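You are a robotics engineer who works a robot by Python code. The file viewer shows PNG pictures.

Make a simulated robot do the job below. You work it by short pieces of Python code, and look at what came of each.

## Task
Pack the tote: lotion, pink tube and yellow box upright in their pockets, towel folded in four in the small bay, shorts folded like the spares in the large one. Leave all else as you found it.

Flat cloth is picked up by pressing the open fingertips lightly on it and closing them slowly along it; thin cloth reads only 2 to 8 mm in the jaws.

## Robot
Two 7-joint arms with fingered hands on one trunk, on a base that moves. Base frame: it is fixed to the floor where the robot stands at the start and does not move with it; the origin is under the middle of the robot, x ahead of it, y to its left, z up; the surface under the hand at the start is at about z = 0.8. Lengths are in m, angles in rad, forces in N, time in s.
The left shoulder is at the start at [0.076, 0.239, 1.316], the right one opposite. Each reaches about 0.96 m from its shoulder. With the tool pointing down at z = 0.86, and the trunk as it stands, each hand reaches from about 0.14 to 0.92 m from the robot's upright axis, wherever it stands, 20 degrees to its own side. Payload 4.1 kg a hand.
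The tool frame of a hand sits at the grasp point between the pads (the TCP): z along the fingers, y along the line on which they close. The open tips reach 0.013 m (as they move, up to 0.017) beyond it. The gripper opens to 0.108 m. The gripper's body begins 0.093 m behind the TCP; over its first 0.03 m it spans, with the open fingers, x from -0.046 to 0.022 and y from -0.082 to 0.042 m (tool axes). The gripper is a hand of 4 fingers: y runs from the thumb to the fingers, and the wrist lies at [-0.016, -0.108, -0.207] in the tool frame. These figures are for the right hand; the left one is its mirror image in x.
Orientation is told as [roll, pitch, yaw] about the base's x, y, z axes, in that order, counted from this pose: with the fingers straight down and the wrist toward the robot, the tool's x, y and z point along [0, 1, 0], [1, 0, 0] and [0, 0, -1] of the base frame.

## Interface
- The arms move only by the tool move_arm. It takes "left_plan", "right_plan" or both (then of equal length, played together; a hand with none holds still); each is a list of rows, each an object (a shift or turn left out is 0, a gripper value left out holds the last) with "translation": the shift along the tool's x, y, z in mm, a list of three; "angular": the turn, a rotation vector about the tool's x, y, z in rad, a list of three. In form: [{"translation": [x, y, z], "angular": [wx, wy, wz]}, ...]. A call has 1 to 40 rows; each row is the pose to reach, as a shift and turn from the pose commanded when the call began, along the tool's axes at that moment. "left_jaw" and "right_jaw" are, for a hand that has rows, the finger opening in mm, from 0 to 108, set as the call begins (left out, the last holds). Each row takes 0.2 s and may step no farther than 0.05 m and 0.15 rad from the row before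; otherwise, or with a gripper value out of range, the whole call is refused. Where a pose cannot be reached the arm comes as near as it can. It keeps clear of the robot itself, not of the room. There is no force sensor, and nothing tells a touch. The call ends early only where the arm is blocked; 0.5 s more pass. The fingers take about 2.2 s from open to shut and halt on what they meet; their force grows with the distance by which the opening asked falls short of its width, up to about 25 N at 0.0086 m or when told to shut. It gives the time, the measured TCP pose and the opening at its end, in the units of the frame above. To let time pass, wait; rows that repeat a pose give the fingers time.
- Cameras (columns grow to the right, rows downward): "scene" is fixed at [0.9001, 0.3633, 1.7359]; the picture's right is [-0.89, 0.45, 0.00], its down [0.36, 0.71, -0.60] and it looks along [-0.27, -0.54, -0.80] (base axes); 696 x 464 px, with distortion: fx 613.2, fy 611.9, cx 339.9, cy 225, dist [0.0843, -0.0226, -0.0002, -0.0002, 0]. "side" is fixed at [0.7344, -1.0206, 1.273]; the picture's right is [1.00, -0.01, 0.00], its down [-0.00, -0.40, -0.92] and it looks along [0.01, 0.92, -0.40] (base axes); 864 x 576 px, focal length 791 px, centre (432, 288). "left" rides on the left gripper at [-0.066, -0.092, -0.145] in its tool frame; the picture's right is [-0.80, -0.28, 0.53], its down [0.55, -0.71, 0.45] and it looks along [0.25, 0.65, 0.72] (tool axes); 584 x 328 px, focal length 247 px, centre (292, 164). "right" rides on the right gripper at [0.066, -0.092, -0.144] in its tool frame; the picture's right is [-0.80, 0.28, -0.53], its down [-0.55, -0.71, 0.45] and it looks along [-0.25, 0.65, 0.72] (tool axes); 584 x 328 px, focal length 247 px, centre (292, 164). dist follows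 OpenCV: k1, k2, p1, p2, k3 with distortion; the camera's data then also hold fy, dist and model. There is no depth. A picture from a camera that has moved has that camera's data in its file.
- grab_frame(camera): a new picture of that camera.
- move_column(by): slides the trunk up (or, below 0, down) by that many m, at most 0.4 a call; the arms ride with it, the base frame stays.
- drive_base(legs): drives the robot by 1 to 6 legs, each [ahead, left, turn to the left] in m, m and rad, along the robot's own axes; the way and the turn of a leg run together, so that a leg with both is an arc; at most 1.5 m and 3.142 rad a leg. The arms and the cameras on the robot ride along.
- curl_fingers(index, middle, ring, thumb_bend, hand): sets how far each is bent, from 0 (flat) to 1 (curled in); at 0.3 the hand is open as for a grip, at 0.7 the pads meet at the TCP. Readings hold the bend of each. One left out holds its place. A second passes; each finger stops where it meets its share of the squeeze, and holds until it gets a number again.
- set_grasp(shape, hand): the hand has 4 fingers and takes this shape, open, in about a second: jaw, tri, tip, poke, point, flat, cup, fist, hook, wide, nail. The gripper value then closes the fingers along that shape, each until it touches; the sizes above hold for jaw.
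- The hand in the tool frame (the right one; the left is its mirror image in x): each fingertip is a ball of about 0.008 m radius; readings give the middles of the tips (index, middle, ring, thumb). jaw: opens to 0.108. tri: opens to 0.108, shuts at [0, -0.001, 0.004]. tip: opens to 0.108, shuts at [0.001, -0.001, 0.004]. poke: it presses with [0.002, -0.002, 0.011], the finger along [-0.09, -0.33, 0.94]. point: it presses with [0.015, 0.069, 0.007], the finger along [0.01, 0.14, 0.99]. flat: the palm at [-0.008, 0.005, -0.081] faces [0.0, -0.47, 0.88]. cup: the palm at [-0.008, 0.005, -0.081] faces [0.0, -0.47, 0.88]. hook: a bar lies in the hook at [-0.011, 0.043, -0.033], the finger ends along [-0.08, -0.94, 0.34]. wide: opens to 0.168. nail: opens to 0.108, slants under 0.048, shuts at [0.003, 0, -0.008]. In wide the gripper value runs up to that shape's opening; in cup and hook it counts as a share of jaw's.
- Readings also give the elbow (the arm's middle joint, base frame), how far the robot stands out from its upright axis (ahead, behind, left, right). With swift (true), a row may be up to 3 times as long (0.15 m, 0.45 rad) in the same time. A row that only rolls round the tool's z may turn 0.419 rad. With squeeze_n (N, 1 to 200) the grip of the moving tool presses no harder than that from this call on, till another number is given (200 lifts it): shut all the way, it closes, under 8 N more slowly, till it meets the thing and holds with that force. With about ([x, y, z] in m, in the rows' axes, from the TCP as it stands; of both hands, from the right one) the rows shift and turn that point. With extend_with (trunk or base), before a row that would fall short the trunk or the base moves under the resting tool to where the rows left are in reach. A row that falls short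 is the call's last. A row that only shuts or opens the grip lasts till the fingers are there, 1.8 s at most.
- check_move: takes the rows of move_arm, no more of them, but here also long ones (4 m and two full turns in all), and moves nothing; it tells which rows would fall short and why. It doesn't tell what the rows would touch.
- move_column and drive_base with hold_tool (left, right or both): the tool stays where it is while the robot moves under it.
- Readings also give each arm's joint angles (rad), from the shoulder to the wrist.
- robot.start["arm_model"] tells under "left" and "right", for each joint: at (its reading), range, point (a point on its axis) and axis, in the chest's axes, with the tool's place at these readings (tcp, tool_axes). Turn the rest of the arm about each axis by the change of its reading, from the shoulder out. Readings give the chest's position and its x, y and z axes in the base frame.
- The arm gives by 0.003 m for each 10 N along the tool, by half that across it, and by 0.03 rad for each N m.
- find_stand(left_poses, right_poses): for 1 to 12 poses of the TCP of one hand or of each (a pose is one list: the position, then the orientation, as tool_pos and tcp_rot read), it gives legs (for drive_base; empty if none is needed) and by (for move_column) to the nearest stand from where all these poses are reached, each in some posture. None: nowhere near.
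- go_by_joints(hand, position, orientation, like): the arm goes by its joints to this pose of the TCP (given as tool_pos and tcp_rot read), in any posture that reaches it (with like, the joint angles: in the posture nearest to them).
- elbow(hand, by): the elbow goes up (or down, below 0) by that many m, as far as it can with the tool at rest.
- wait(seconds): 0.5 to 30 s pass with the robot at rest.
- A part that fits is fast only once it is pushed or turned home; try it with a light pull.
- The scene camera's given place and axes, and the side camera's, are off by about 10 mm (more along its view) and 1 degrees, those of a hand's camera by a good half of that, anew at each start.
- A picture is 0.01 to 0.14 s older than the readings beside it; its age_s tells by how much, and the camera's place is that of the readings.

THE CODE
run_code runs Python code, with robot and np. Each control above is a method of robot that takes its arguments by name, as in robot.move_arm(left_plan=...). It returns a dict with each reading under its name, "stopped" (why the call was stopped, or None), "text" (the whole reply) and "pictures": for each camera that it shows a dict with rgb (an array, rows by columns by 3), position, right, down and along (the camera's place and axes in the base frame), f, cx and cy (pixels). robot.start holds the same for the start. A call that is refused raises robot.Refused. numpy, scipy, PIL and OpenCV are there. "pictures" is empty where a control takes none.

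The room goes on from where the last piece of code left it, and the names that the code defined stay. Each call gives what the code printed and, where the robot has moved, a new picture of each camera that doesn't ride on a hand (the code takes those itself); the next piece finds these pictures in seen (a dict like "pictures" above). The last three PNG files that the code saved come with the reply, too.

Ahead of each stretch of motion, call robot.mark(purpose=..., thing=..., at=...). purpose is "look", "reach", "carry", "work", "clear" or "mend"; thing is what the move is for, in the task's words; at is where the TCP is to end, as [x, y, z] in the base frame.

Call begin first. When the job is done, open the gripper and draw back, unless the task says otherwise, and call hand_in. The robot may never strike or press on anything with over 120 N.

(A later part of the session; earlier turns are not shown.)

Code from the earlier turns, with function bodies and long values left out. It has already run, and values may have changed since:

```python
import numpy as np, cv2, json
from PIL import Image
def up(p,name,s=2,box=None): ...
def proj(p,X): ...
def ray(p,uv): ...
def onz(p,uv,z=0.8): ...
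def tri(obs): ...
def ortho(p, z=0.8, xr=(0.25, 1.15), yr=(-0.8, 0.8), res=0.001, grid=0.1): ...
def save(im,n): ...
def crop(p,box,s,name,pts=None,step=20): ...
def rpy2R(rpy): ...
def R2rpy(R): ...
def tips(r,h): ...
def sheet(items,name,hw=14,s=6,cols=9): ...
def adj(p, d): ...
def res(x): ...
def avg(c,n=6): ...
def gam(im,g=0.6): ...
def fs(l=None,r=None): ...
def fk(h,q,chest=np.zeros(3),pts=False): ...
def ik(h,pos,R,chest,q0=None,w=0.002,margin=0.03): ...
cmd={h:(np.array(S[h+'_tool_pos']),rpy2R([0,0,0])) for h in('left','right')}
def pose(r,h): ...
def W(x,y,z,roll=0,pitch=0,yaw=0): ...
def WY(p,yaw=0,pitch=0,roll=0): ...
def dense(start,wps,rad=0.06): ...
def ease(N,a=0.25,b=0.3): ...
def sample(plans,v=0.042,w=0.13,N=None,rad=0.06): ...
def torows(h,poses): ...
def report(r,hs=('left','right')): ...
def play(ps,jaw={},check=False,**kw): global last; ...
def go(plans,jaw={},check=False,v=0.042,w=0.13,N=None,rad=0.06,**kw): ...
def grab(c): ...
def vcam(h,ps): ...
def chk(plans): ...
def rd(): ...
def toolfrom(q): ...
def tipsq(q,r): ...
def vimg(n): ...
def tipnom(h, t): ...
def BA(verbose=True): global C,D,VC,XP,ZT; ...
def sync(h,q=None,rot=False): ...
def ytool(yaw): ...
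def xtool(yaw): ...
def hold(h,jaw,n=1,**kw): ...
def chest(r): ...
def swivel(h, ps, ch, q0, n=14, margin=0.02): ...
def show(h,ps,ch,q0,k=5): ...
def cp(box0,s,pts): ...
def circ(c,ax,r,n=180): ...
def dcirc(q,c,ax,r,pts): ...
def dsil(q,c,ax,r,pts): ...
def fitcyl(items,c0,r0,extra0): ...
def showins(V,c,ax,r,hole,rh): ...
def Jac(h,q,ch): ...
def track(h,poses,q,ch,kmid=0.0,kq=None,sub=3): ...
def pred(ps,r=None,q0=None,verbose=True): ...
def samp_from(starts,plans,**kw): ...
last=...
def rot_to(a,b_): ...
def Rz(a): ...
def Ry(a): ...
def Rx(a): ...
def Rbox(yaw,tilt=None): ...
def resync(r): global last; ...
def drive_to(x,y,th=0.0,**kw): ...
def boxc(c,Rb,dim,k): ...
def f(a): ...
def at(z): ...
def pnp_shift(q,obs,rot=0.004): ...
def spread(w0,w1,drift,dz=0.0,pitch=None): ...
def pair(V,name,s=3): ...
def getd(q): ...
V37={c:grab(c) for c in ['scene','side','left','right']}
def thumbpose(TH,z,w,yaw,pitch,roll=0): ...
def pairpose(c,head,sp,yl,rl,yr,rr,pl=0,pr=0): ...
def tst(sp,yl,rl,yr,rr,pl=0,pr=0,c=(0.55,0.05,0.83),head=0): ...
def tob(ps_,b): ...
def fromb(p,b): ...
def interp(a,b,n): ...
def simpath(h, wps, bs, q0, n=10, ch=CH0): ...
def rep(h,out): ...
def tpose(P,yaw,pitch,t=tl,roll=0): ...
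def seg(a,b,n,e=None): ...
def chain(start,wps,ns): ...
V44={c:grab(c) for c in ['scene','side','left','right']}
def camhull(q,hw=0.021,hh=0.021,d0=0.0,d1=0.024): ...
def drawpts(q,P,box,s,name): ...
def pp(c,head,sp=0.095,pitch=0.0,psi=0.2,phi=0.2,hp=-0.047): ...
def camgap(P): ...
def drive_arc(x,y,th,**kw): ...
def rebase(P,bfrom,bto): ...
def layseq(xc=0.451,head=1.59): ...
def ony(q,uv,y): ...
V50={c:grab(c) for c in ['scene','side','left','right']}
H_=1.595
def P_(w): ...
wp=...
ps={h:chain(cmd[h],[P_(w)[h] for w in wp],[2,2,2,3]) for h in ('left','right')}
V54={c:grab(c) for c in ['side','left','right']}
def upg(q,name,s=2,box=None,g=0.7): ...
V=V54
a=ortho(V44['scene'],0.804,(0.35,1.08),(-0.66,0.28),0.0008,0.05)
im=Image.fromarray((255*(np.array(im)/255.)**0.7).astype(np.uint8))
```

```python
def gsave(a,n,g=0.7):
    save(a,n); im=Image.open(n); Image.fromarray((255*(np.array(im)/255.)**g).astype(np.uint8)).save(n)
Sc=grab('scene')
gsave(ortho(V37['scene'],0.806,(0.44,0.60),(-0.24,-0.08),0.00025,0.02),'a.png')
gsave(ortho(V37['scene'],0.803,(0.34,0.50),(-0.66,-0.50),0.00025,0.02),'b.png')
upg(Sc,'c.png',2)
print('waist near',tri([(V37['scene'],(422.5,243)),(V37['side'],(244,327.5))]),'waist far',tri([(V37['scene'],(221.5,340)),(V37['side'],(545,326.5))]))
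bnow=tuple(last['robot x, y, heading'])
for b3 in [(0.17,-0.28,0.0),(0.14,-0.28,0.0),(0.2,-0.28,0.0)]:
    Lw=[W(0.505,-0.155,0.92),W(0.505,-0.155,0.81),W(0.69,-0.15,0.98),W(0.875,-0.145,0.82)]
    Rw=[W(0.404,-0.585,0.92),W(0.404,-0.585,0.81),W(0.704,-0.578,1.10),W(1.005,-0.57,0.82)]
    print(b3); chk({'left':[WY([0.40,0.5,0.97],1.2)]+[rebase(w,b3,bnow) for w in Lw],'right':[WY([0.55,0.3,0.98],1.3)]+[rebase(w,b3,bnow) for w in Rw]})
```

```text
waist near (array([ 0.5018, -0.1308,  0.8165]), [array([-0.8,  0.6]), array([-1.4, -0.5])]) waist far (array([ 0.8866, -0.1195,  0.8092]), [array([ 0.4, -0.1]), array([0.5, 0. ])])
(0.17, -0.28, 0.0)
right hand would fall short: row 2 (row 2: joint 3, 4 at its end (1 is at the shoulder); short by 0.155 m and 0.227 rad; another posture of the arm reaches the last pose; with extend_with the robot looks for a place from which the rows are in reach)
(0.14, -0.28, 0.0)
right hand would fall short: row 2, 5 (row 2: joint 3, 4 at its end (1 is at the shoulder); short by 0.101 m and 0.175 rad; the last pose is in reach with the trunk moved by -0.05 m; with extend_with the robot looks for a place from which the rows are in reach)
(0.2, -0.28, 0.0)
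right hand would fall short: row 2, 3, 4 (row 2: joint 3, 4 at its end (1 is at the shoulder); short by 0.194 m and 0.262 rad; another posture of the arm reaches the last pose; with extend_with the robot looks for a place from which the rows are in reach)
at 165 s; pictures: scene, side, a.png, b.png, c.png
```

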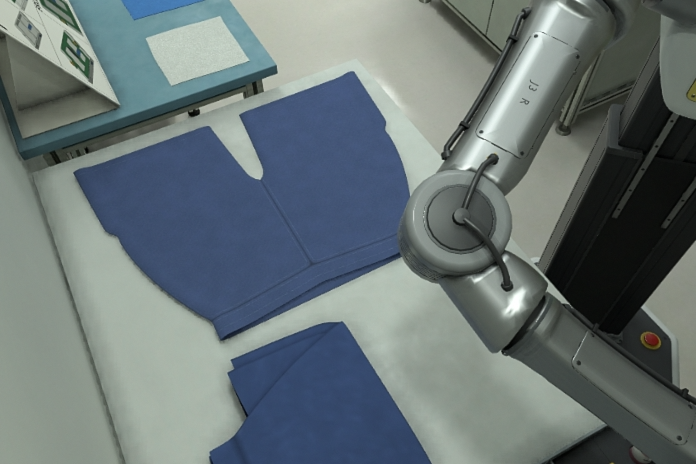

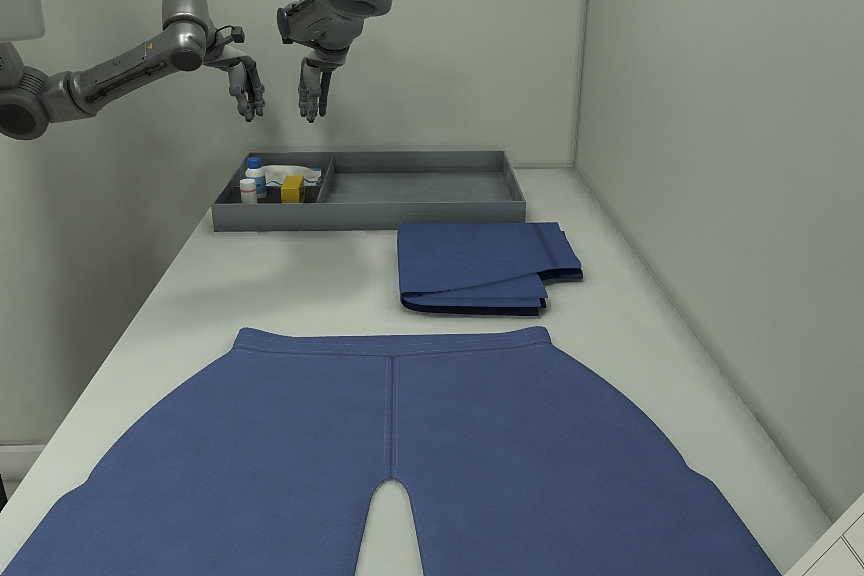

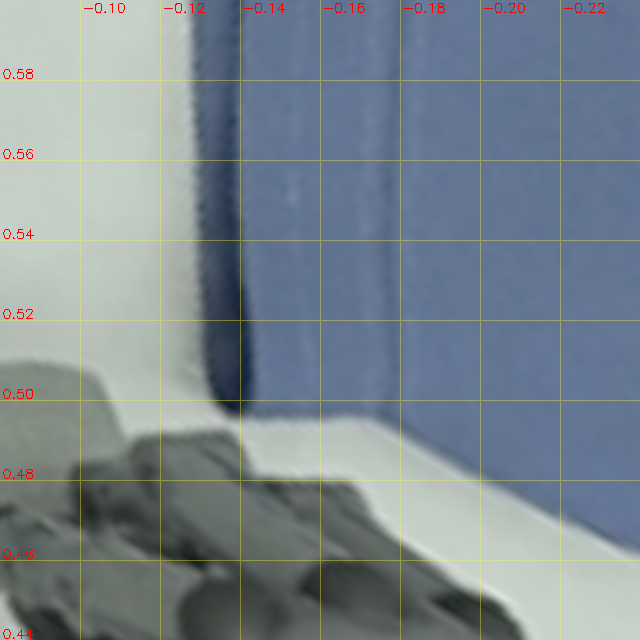

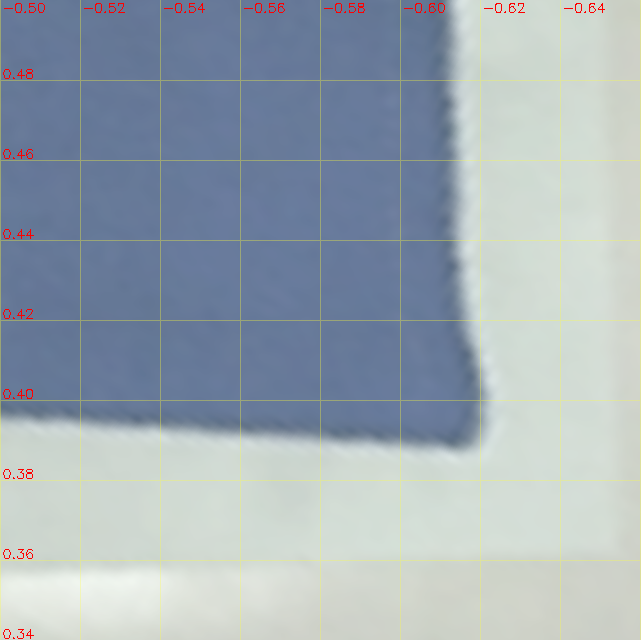

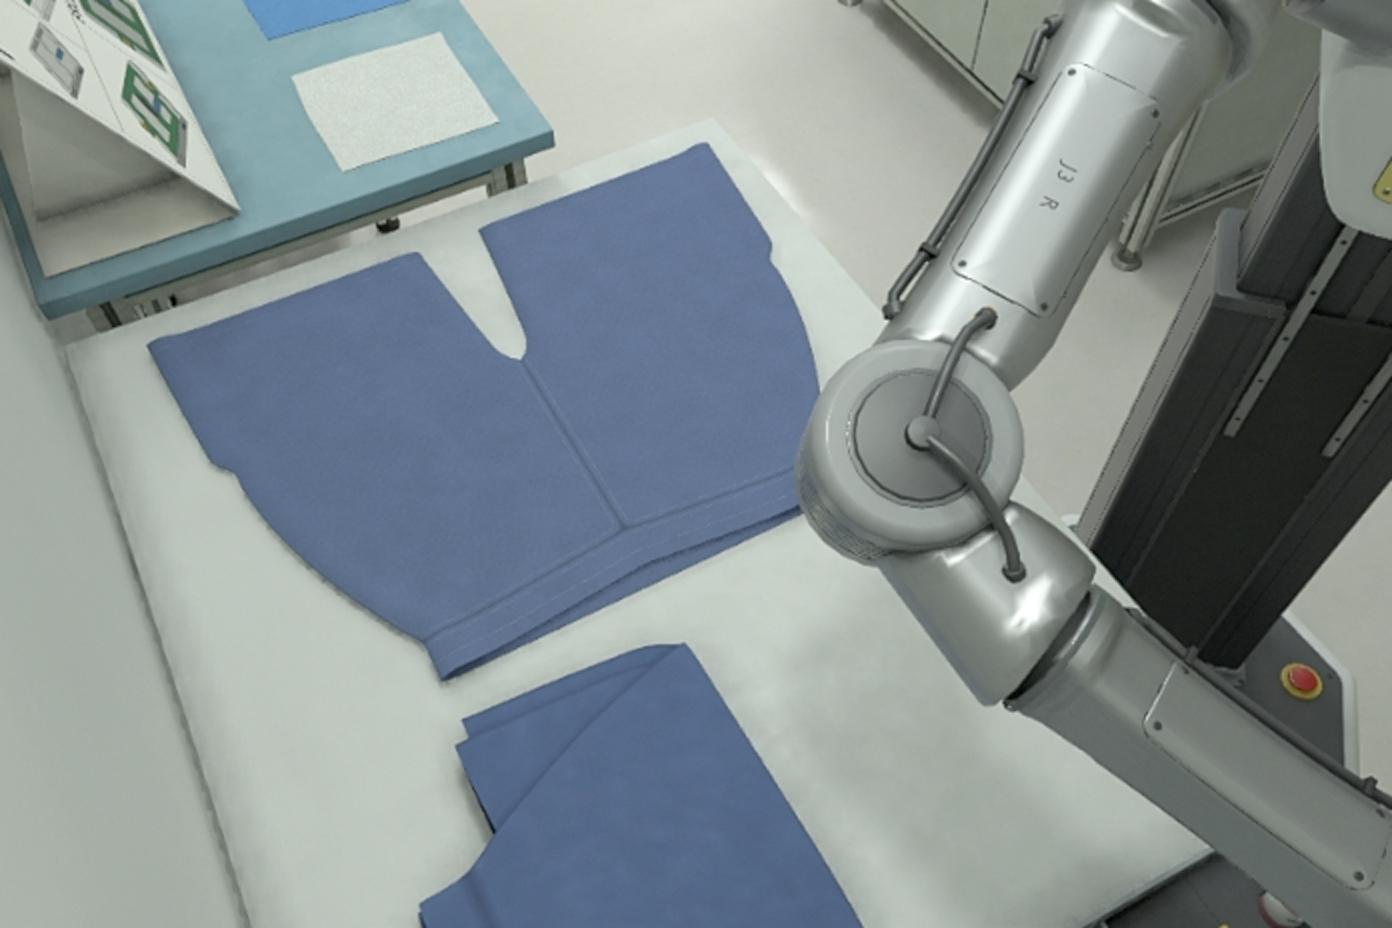

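```python
b3=(0.05,-0.28,0.0); b4=(0.17,-0.28,0.0)
Lw=[(W(0.505,-0.155,0.91),b3),(W(0.505,-0.155,0.81),b3),(W(0.63,-0.152,0.915),b3),(W(0.875,-0.145,0.82),b4)]
Rw=[(W(0.404,-0.585,0.89),b3),(W(0.404,-0.585,0.81),b3),(W(0.635,-0.58,1.05),b3),(W(1.005,-0.57,0.82,0,-0.1,0),b4)]
chk({'left':[WY([0.40,0.5,0.97],1.2)]+[rebase(w,b,bnow) for w,b in Lw],'right':[WY([0.55,0.3,0.96],1.3)]+[rebase(w,b,bnow) for w,b in Rw]})
print([rebase(w,b,bnow)[0].round(3) for w,b in (Lw[0],Rw[0])])
qs_={h:np.array(last[h+'_joint angles']) for h in ('left','right')}
for h,ww in (('left',Lw),('right',Rw)):
    rep(h,simpath(h,[w for w,b in ww],[b for w,b in ww],qs_[h],ch=np.array([0.003,0,1.34])))
```

```text
every row is in reach
[array([0.311, 0.429, 0.91 ]), array([0.555, 0.061, 0.89 ])]
   left q [ 0.18  0.49 -0.92  2.25 -0.12 -1.61  1.05] elb [0.21  0.117 1.   ] err 0.0000 mar 0.27(4)
   left q [ 0.1   0.49 -0.97  1.99 -0.22 -1.32  1.12] elb [0.179 0.116 0.994] err 0.0000 mar 0.29(4)
   left q [ 0.41  0.47 -0.81  1.96  0.09 -1.49  1.  ] elb [0.299 0.102 1.028] err 0.0000 mar 0.51(4)
   left q [ 0.58  0.36 -0.83  1.33  0.16 -1.06  0.94] elb [0.48  0.051 1.048] err 0.0000 mar 0.56(6)
   right q [ 0.02  1.29 -1.14  2.4  -0.23 -1.08  1.57] elb [ 0.139 -0.878  1.208] err 0.0000 mar 0.11(4)
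   right q [-0.01  1.15 -1.17  2.17 -0.34 -0.96  1.6 ] elb [ 0.13  -0.856  1.159] err 0.0000 mar 0.13(4)
   right q [ 0.73  1.28 -1.02  2.24  0.63 -1.17  1.28] elb [ 0.304 -0.854  1.278] err 0.0000 mar 0.19(4)
   right q [ 0.9   0.5  -1.22  0.72  0.65 -0.45  0.88] elb [ 0.563 -0.626  1.145] err 0.0000 mar 0.37(4)
at 165 s; pictures: scene, side
```

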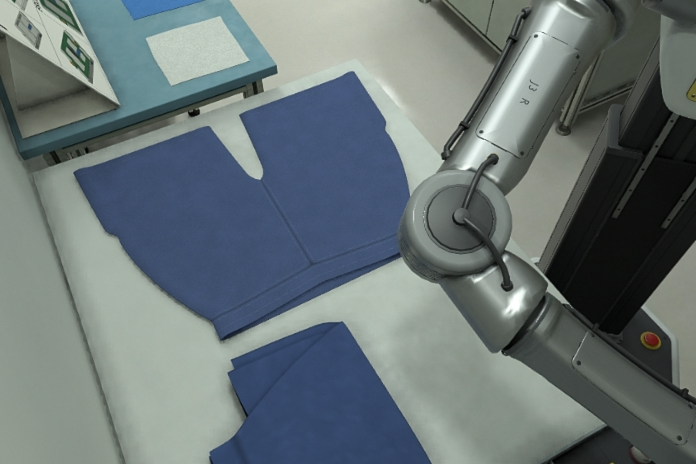

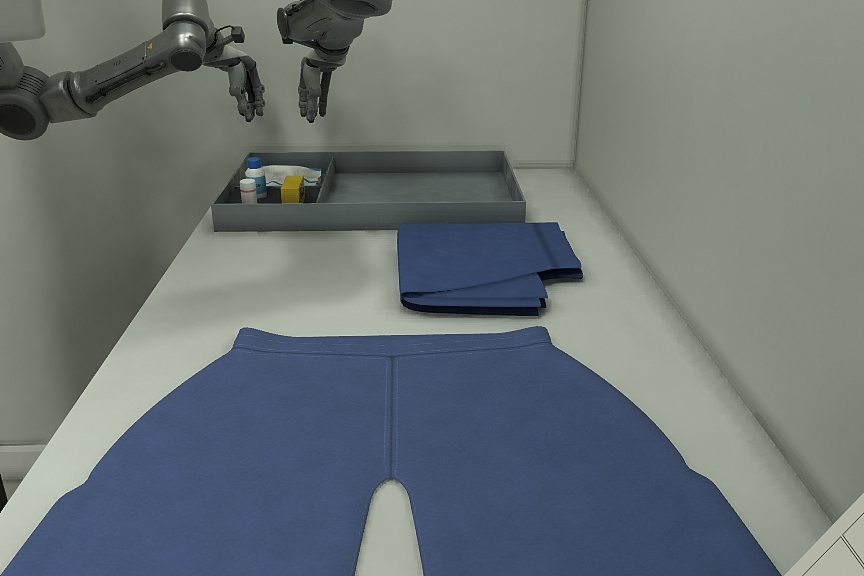

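```python
tR=rebase(W(0.404,-0.585,0.895),b3,bnow)
psR=sample({'right':[WY([0.56,0.36,0.97],1.5,-0.05,0.05),tR]},rad=0.12)['right']
n=len(psR); print(n)
Lp=chain(cmd['left'],[WY([0.41,0.533,0.93],1.4,-0.05,-0.08),WY([0.443,0.548,0.86],1.48,-0.02,0),WY([0.445,0.556,0.838],1.48,-0.02,0),WY([0.445,0.563,0.8195],1.48,-0.02,0)],[2,3,2,2])
Lp+= [Lp[-1]]
Lp+= chain(Lp[-1],[WY([0.445,0.562,0.845],1.48,-0.02,0),WY([0.42,0.53,0.94],1.35,-0.03,0)],[2,3])
print(len(Lp))
m=max(len(Lp),n)
Lp+= [Lp[-1]]*(m-len(Lp))
psR=sample({'right':[WY([0.56,0.36,0.97],1.5,-0.05,0.05),tR]},rad=0.12,N=m)['right']
ps={'left':Lp,'right':psR}
print([round(camgap({'left':a,'right':b}),3) for a,b in zip(ps['left'],ps['right'])][:8],[round(np.linalg.norm(a[0]-b[0]),3) for a,b in zip(ps['left'],ps['right'])][:8])
chk(ps)
```

```text
15
15
[np.float64(0.028), np.float64(0.029), np.float64(0.059), np.float64(0.104), np.float64(0.154), np.float64(0.193), np.float64(0.227), np.float64(0.259)] [np.float64(0.11), np.float64(0.118), np.float64(0.139), np.float64(0.174), np.float64(0.216), np.float64(0.257), np.float64(0.297), np.float64(0.337)]
every row is in reach
at 165 s; pictures: scene, side
```

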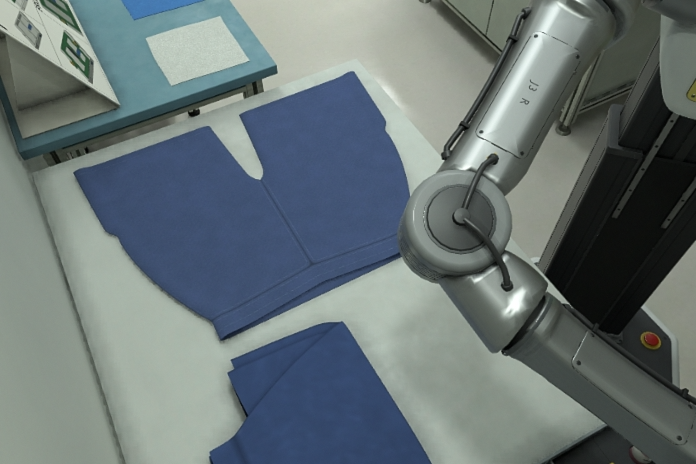

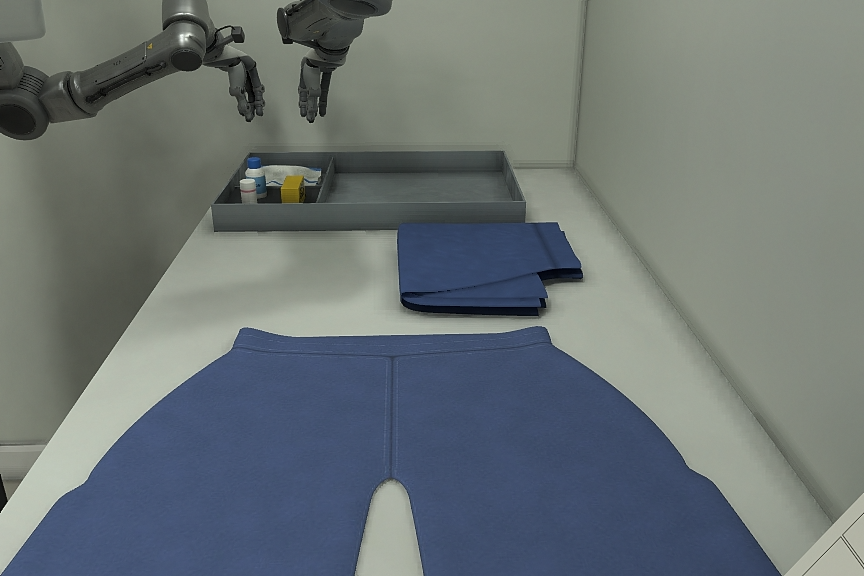

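```python
Lp=chain(cmd['left'],[WY([0.41,0.533,0.93],1.4,-0.1,-0.08),WY([0.443,0.546,0.86],1.52,-0.12,0),WY([0.445,0.552,0.838],1.52,-0.12,0),WY([0.445,0.559,0.820],1.52,-0.12,0)],[2,3,2,2])
Lp+= [Lp[-1]]
Lp+= chain(Lp[-1],[WY([0.445,0.557,0.845],1.52,-0.12,0),WY([0.42,0.53,0.94],1.35,-0.05,0)],[2,3])
ps={'left':Lp,'right':psR}
robot.mark(purpose='work',thing='towel',at=[0.445,0.559,0.82])
r=play(ps,jaw={'right':36})
V55={c:grab(c) for c in ['side','left']}
upg(V55['left'],'l.png'); upg(V55['side'],'d.png',6,(200,120,360,240))
```

```text
t 168.8 stopped None base [0.0908, 0.0116, 0.817] chest [0.0966, 0.0108, 1.341]
left [0.4213 0.5284 0.9393] [-0.001, -0.052, 1.35] err mm [ 1.3 -1.6 -0.7] rot err [ 0.002 -0.001 -0.   ] w 0.015 elbow [0.0667, 0.4007, 1.0093] q [0.447, 0.222, -0.735, 1.808, -0.223, -1.806, 1.286]
right [0.5567 0.0615 0.8937] [0.0, -0.002, 0.816] err mm [ 1.2  0.5 -1.3] rot err [ 0.001 -0.001 -0.001] w 0.0343 elbow [0.5878, -0.3366, 1.2058] q [0.024, 1.279, -1.134, 2.426, -0.23, -1.11, 1.555]
at 169 s; pictures: scene, side, l.png, d.png
```

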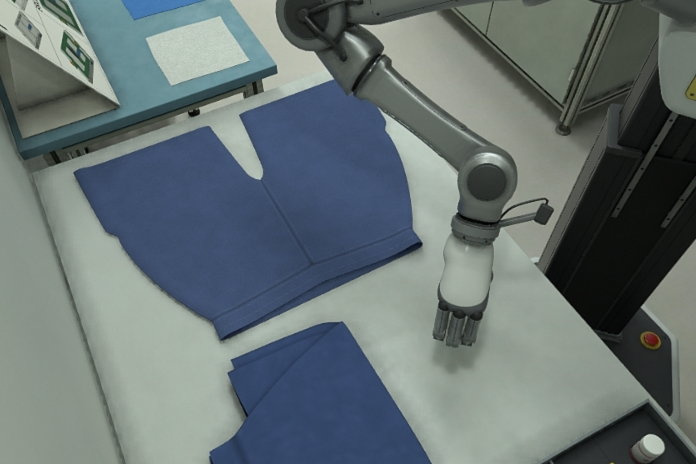

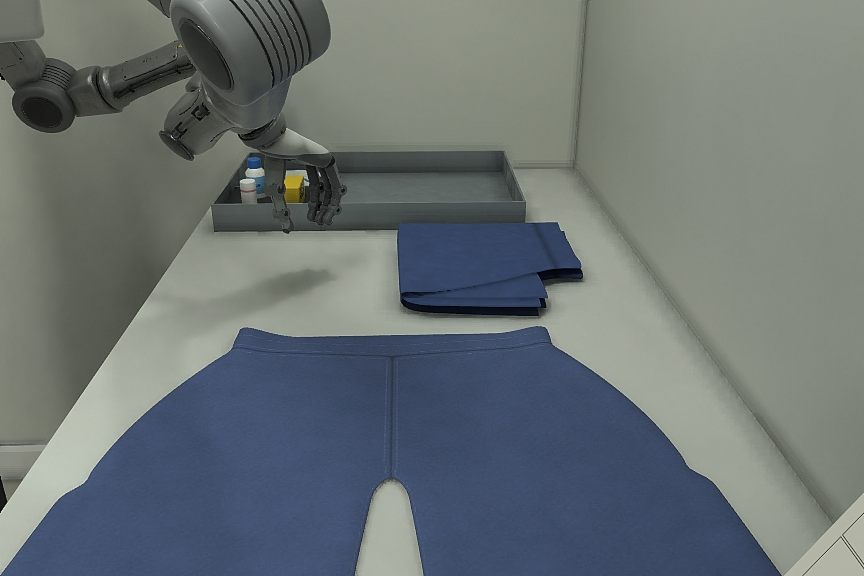

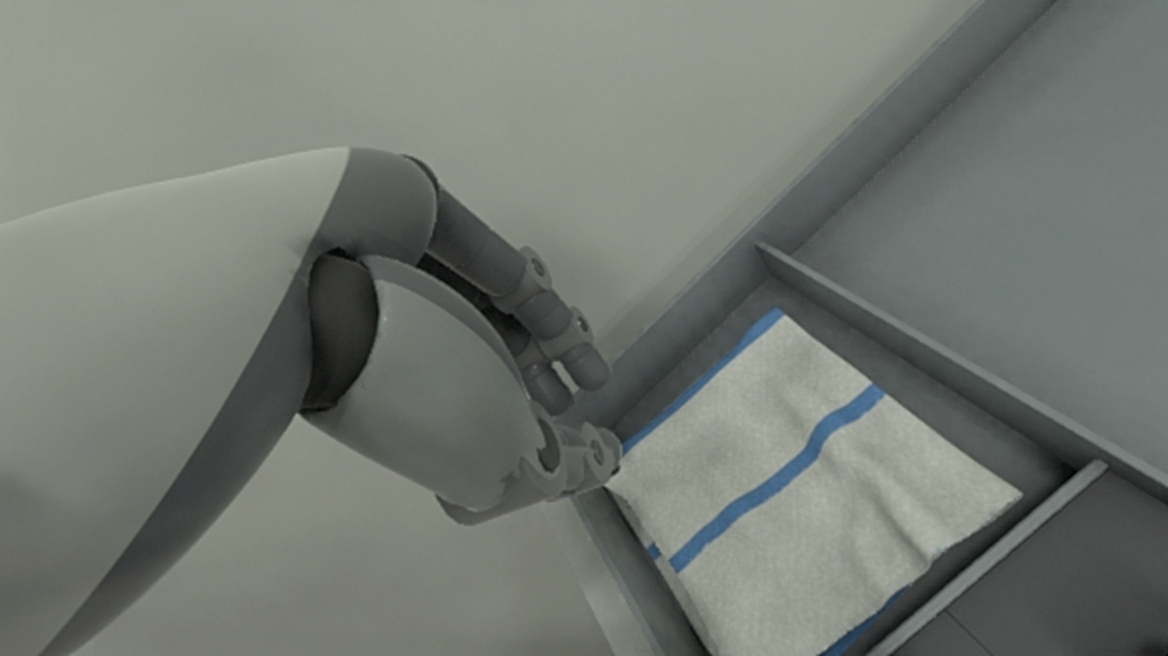

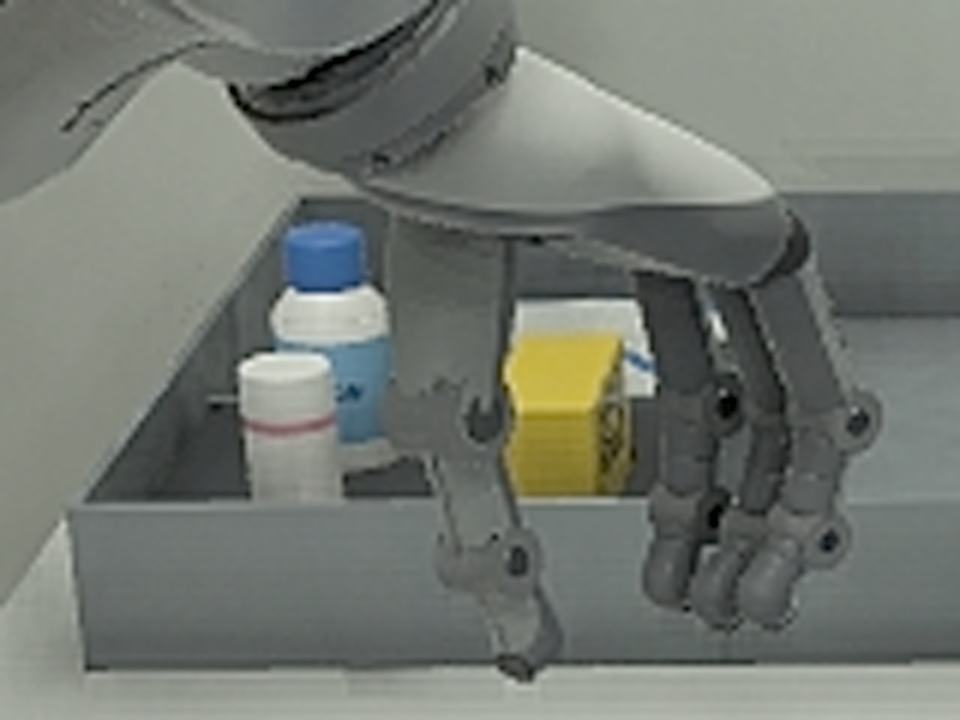

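```python
robot.mark(purpose='reach',thing='shorts',at=[0.505,-0.155,0.95])
tL=rebase(W(0.50,-0.155,0.95),b3,bnow)
r=go({'left':[tL]},jaw={'left':36})
r=drive_arc(*b3)
V56={c:grab(c) for c in ['scene','side','left','right']}
upg(V56['left'],'l.png'); upg(V56['right'],'r.png')
```

```text
t 171.0 stopped None base [0.0908, 0.0116, 0.817] chest [0.0959, 0.0103, 1.3381]
left [0.3076 0.426  0.9494] [0.001, 0.0, 0.817] err mm [-0.   0.8 -0.6] rot err [ 0.001  0.001 -0.   ] w 0.0349 elbow [-0.076, 0.3968, 0.9965] q [0.19, 0.473, -0.867, 2.354, -0.098, -1.735, 0.991]
t 173.6 stopped None base [0.0486, -0.2812, -0.002] chest [0.0551, -0.2817, 1.3398]
left [ 0.5032 -0.1508  0.9487] [0.0, 0.002, 0.0] err mm [0. 0. 0.] rot err [0. 0. 0.] w 0.0349 elbow [0.2201, 0.1081, 0.999] q [0.19, 0.475, -0.866, 2.353, -0.096, -1.731, 0.991]
right [ 0.4075 -0.5835  0.8949] [-0.002, -0.001, -0.002] err mm [0. 0. 0.] rot err [0. 0. 0.] w 0.0343 elbow [0.139, -0.877, 1.2025] q [0.028, 1.278, -1.134, 2.426, -0.227, -1.112, 1.553]
[0.517, 0.289, 0.468, 0.67]
at 174 s; pictures: scene, side, l.png, r.png
```

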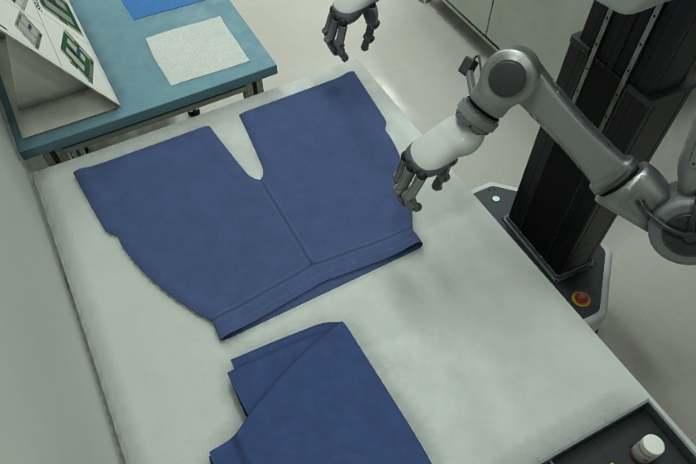

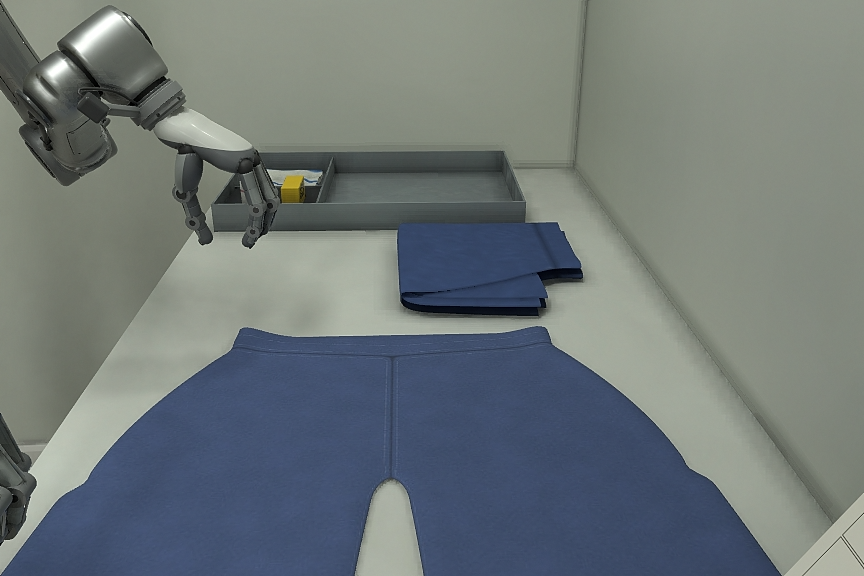

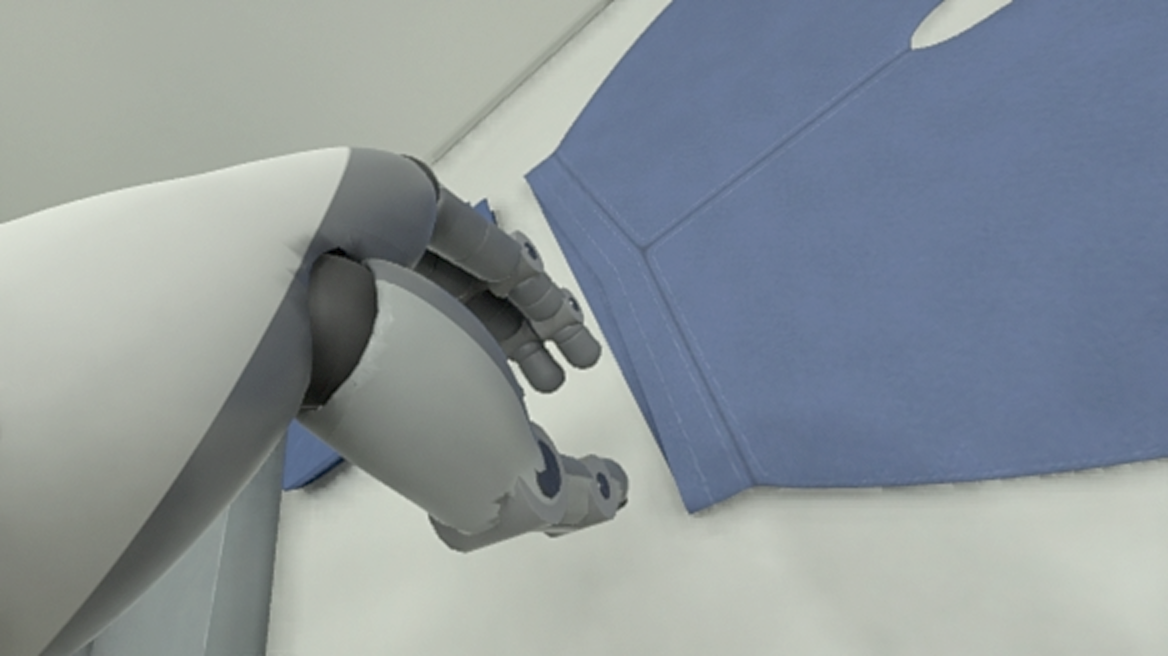

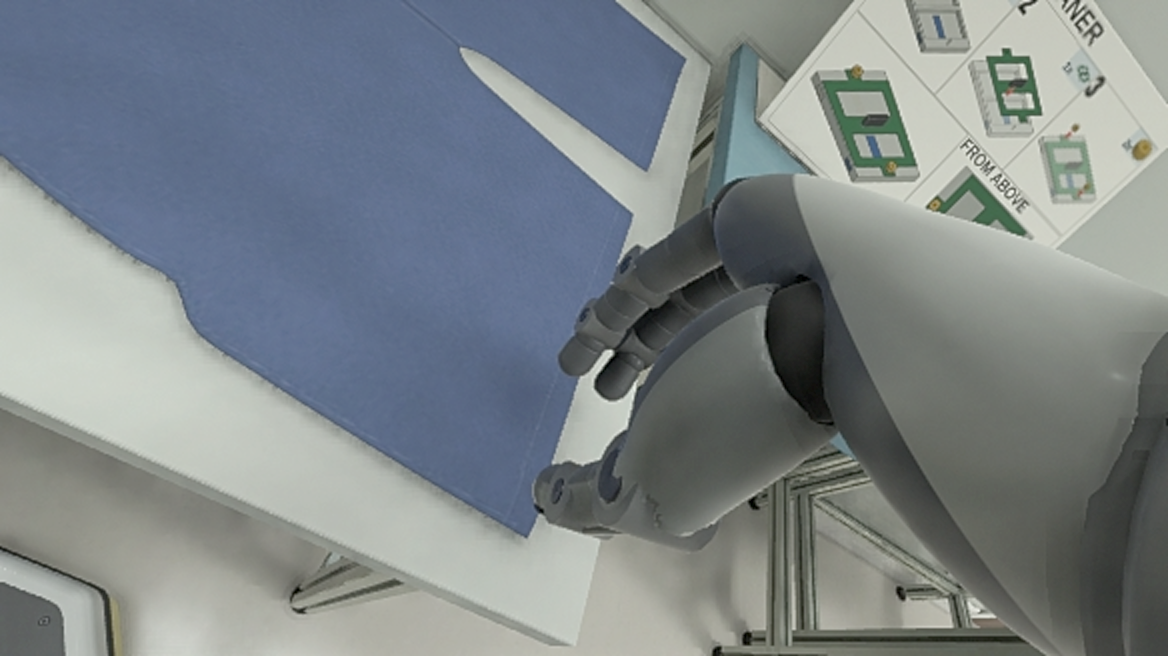

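```python
V=V56
print('waist corner',tri([(V['left'],(344.5,256.5)),(V['scene'],(422.5,243)),(V['side'],(243,328))]))
print('band end',tri([(V['left'],(377,242.5)),(V['scene'],(412.5,227)),(V['side'],(232.5,348.5))]))
print('hem corner',tri([(V['right'],(263.5,269)),(V['scene'],(353.5,71.5))]),onz(V['right'],(263.5,269),0.803))
print('edge',onz(V['right'],(230,249.5),0.803),onz(V['right'],(97,164),0.803))
print('inner',onz(V['right'],(316.5,107),0.802),onz(V['right'],(324.5,85.5),0.802),'far hem',onz(V['right'],(343,30),0.803),'crotch',onz(V['right'],(230,22.5),0.802),onz(V['left'],(455.5,24.5),0.802))
print('T',onz(V['left'],(322.5,124),0.803),'far waist',tri([(V['left'],(263,88.5)),(V['scene'],(221.5,340)),(V['side'],(545,326.5))]))
print('leg foot',onz(V['right'],(148,302),0.0),'base corner',onz(V['right'],(55,300),0.25),'table corner',onz(V['right'],(289,320),0.80))
gsave(ortho(V['left'],0.805,(0.45,0.60),(-0.25,-0.10),0.00025,0.02),'a.png')
gsave(ortho(V['right'],0.803,(0.34,0.49),(-0.66,-0.51),0.00025,0.02),'b.png')
```

```text
waist corner (array([ 0.4994, -0.1332,  0.8142]), [array([-3. , -1.2]), array([-0.5, -0.2]), array([-2.5,  1.5])])
band end (array([ 0.4956, -0.1737,  0.8092]), [array([-0.6, -0.8]), array([-0.4,  0.5]), array([-1.7, -0.1])])
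hem corner (array([ 0.3901, -0.6139,  0.8053]), [array([-0.7,  0.2]), array([-0.3, -0.2])]) [ 0.3914 -0.6155  0.803 ]
edge [ 0.3926 -0.5766  0.803 ] [ 0.4024 -0.443   0.803 ]
inner [ 0.6678 -0.6061  0.802 ] [ 0.7403 -0.6055  0.802 ] far hem [ 1.0187 -0.5969  0.803 ] crotch [ 0.7029 -0.4168  0.802 ] [ 0.7    -0.4171  0.802 ]
T [ 0.6951 -0.191   0.803 ] far waist (array([ 0.8863, -0.1219,  0.8078]), [array([-1.3,  0.2]), array([ 0.2, -1. ]), array([0.5, 1.8])])
leg foot [ 0.3907 -0.6002  0.    ] base corner [ 0.3112 -0.4108  0.25  ] table corner [ 0.362  -0.6594  0.8   ]
at 174 s; pictures: a.png, b.png
```

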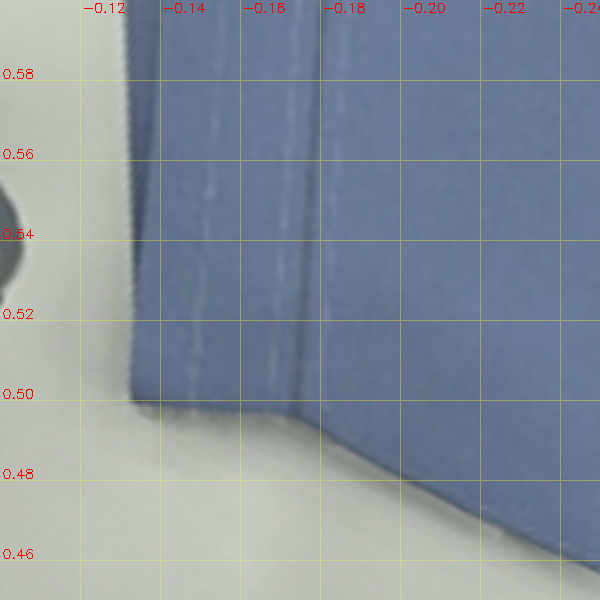

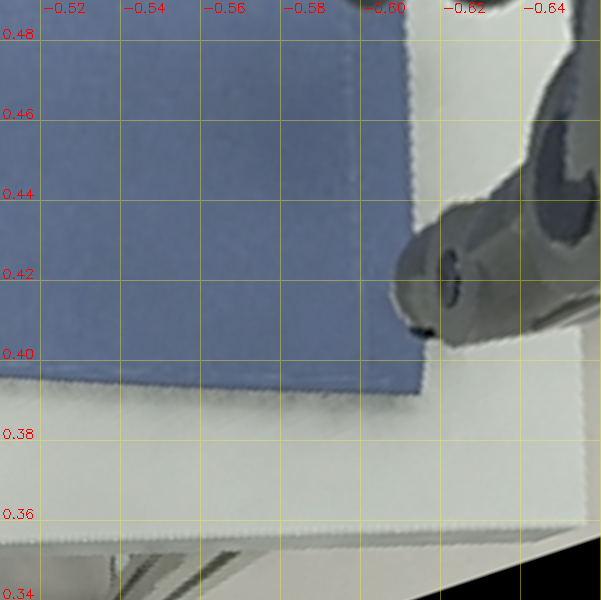

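```python
pL=np.array([0.5095,-0.158,0.8085]); pR=np.array([0.4035,-0.588,0.8085])
robot.mark(purpose='reach',thing='shorts',at=list(pL))
r=go({'left':[WY(pL+[0,0,0.035],0.0,-0.012),WY(pL,0.0,-0.012)],'right':[WY(pR+[0,0,0.025],0.04,-0.012),WY(pR,0.04,-0.012)]},v=0.025,rad=0.02)
print(tips(r,'left'),tips(r,'right'))
V57={c:grab(c) for c in ['side','left','right']}
upg(V57['left'],'l.png',3,(180,90,460,328)); upg(V57['right'],'r.png',3,(120,90,400,328)); upg(V57['side'],'d.png',6,(180,260,330,380))
```

```text
t 175.6 stopped None base [0.0486, -0.2811, -0.002] chest [0.0508, -0.2814, 1.3397]
left [ 0.5091 -0.1586  0.8143] [-0.001, -0.026, -0.001] err mm [-0.4 -0.6  5.8] rot err [-0.001 -0.014 -0.001] w 0.0353 elbow [0.176, 0.1081, 0.9894] q [0.079, 0.473, -0.944, 1.991, -0.251, -1.302, 1.096]
right [ 0.4027 -0.5863  0.8141] [0.004, -0.018, 0.041] err mm [-0.8  1.7  5.6] rot err [ 0.004 -0.006  0.001] w 0.0351 elbow [0.1235, -0.8603, 1.1619] q [-0.035, 1.162, -1.143, 2.171, -0.367, -0.922, 1.574]
[[ 0.5345 -0.1671  0.8107]
 [ 0.5342 -0.1486  0.8109]
 [ 0.5342 -0.1316  0.8142]
 [ 0.4834 -0.1567  0.8105]] [[ 0.4268 -0.577   0.8097]
 [ 0.4279 -0.5955  0.8102]
 [ 0.4301 -0.6127  0.8144]
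 [ 0.3755 -0.5893  0.811 ]]
at 176 s; pictures: scene, side, l.png, r.png, d.png
```

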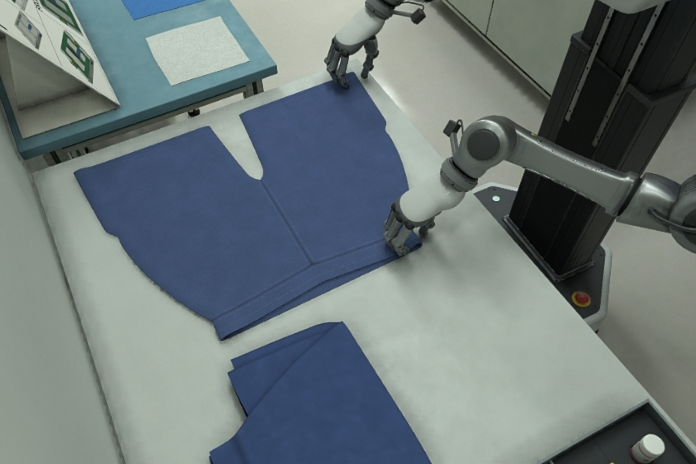

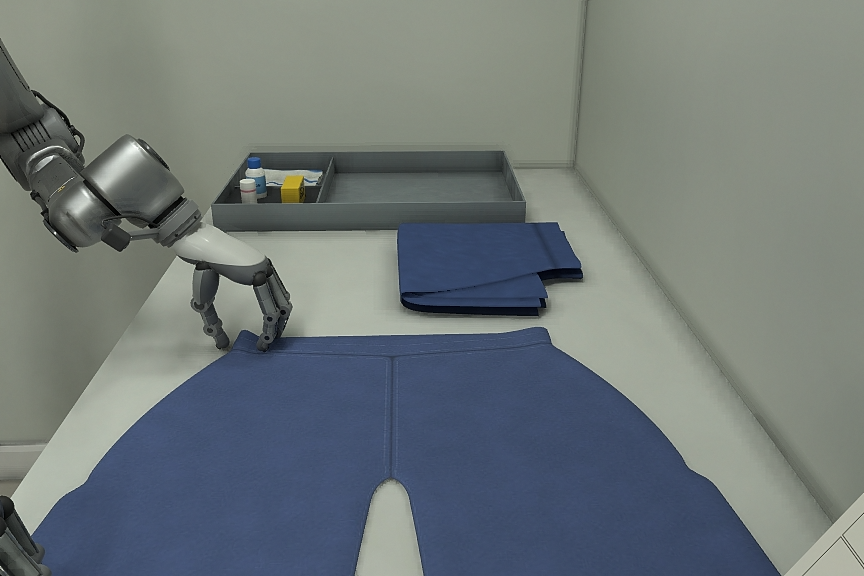

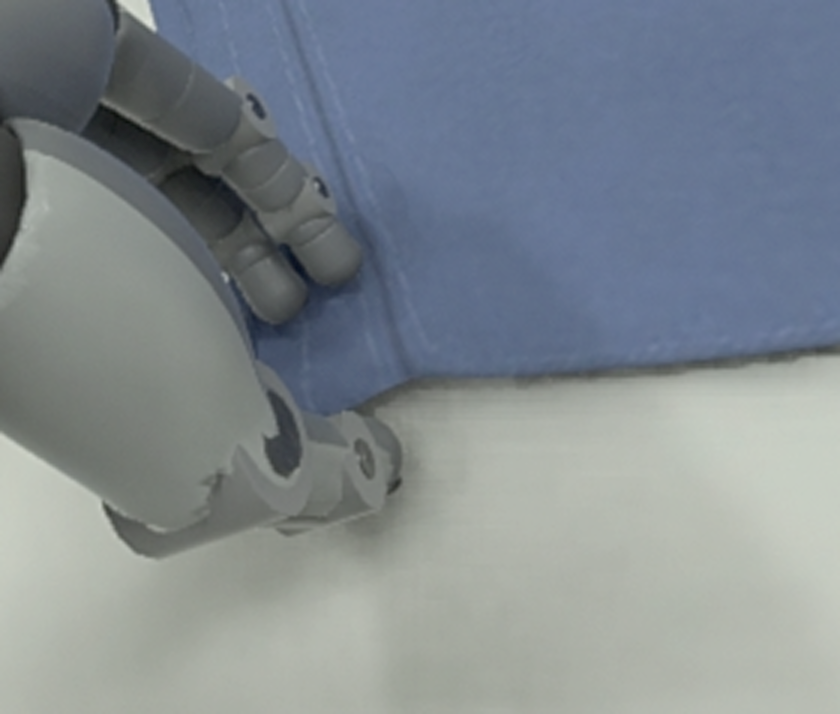

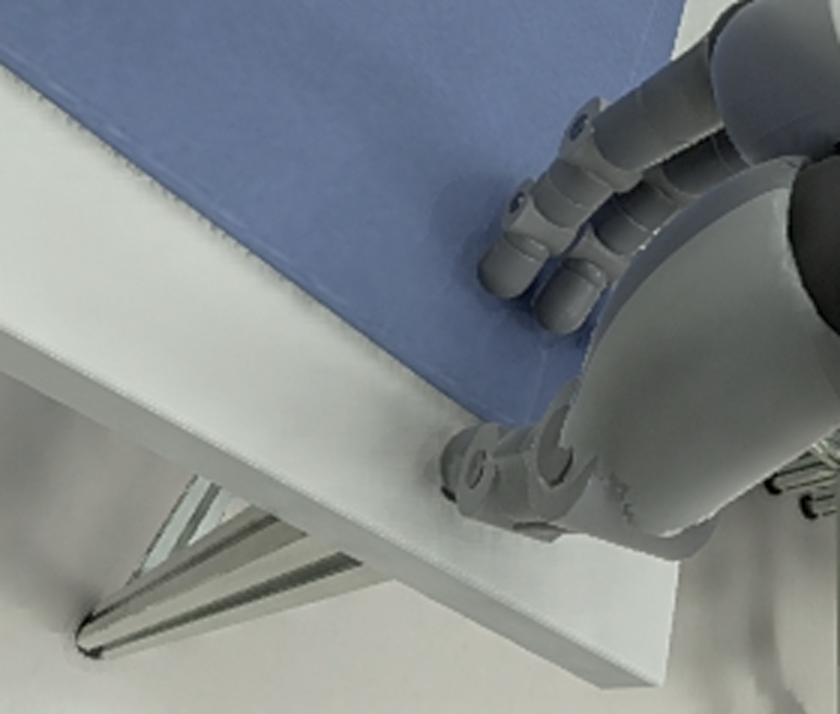

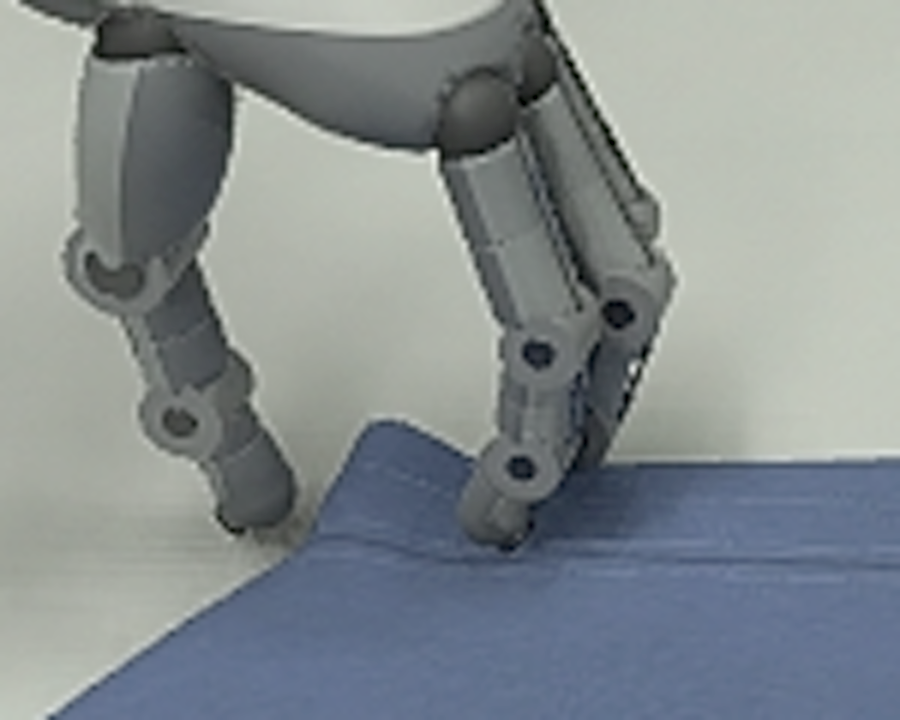

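```python
robot.mark(purpose='work',thing='shorts',at=list(pL))
ss=[0.15,0.35,0.55,0.75,0.9,1,1]
rows={'left':[WY(pL+[0.008*s,0,0],0.0,-0.006) for s in ss],'right':[WY(pR+[0.008*s,0,0],0.04,-0.010) for s in ss]}
r=play(rows,jaw={'left':0,'right':0},squeeze_n=13)
print(tips(r,'left'),tips(r,'right'))
V58={c:grab(c) for c in ['side','left','right']}
upg(V58['left'],'l.png',3,(180,90,460,328)); upg(V58['right'],'r.png',3,(120,90,400,328)); upg(V58['side'],'d.png',6,(180,260,330,380))
```

```text
t 177.5 stopped None base [0.0486, -0.2811, -0.002] chest [0.0509, -0.2814, 1.3392]
left [ 0.5173 -0.1599  0.8149] [0.001, -0.017, -0.006] err mm [-0.2 -1.9  6.4] rot err [ 0.001 -0.011 -0.006] w 0.0031 elbow [0.1818, 0.1027, 0.9905] q [0.098, 0.466, -0.937, 1.981, -0.23, -1.309, 1.087]
right [ 0.4101 -0.5883  0.8134] [0.002, -0.022, 0.042] err mm [-1.4 -0.3  4.9] rot err [ 0.002 -0.012  0.002] w 0.0022 elbow [0.1278, -0.8603, 1.1603] q [-0.017, 1.157, -1.14, 2.164, -0.346, -0.92, 1.566]
[[ 0.532  -0.1681  0.811 ]
 [ 0.5309 -0.1501  0.8105]
 [ 0.5219 -0.1328  0.8147]
 [ 0.5083 -0.1609  0.8104]] [[ 0.4194 -0.579   0.8096]
 [ 0.4145 -0.5991  0.8092]
 [ 0.4119 -0.6155  0.8133]
 [ 0.3969 -0.5885  0.809 ]]
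at 178 s; pictures: scene, side, l.png, r.png, d.png
```

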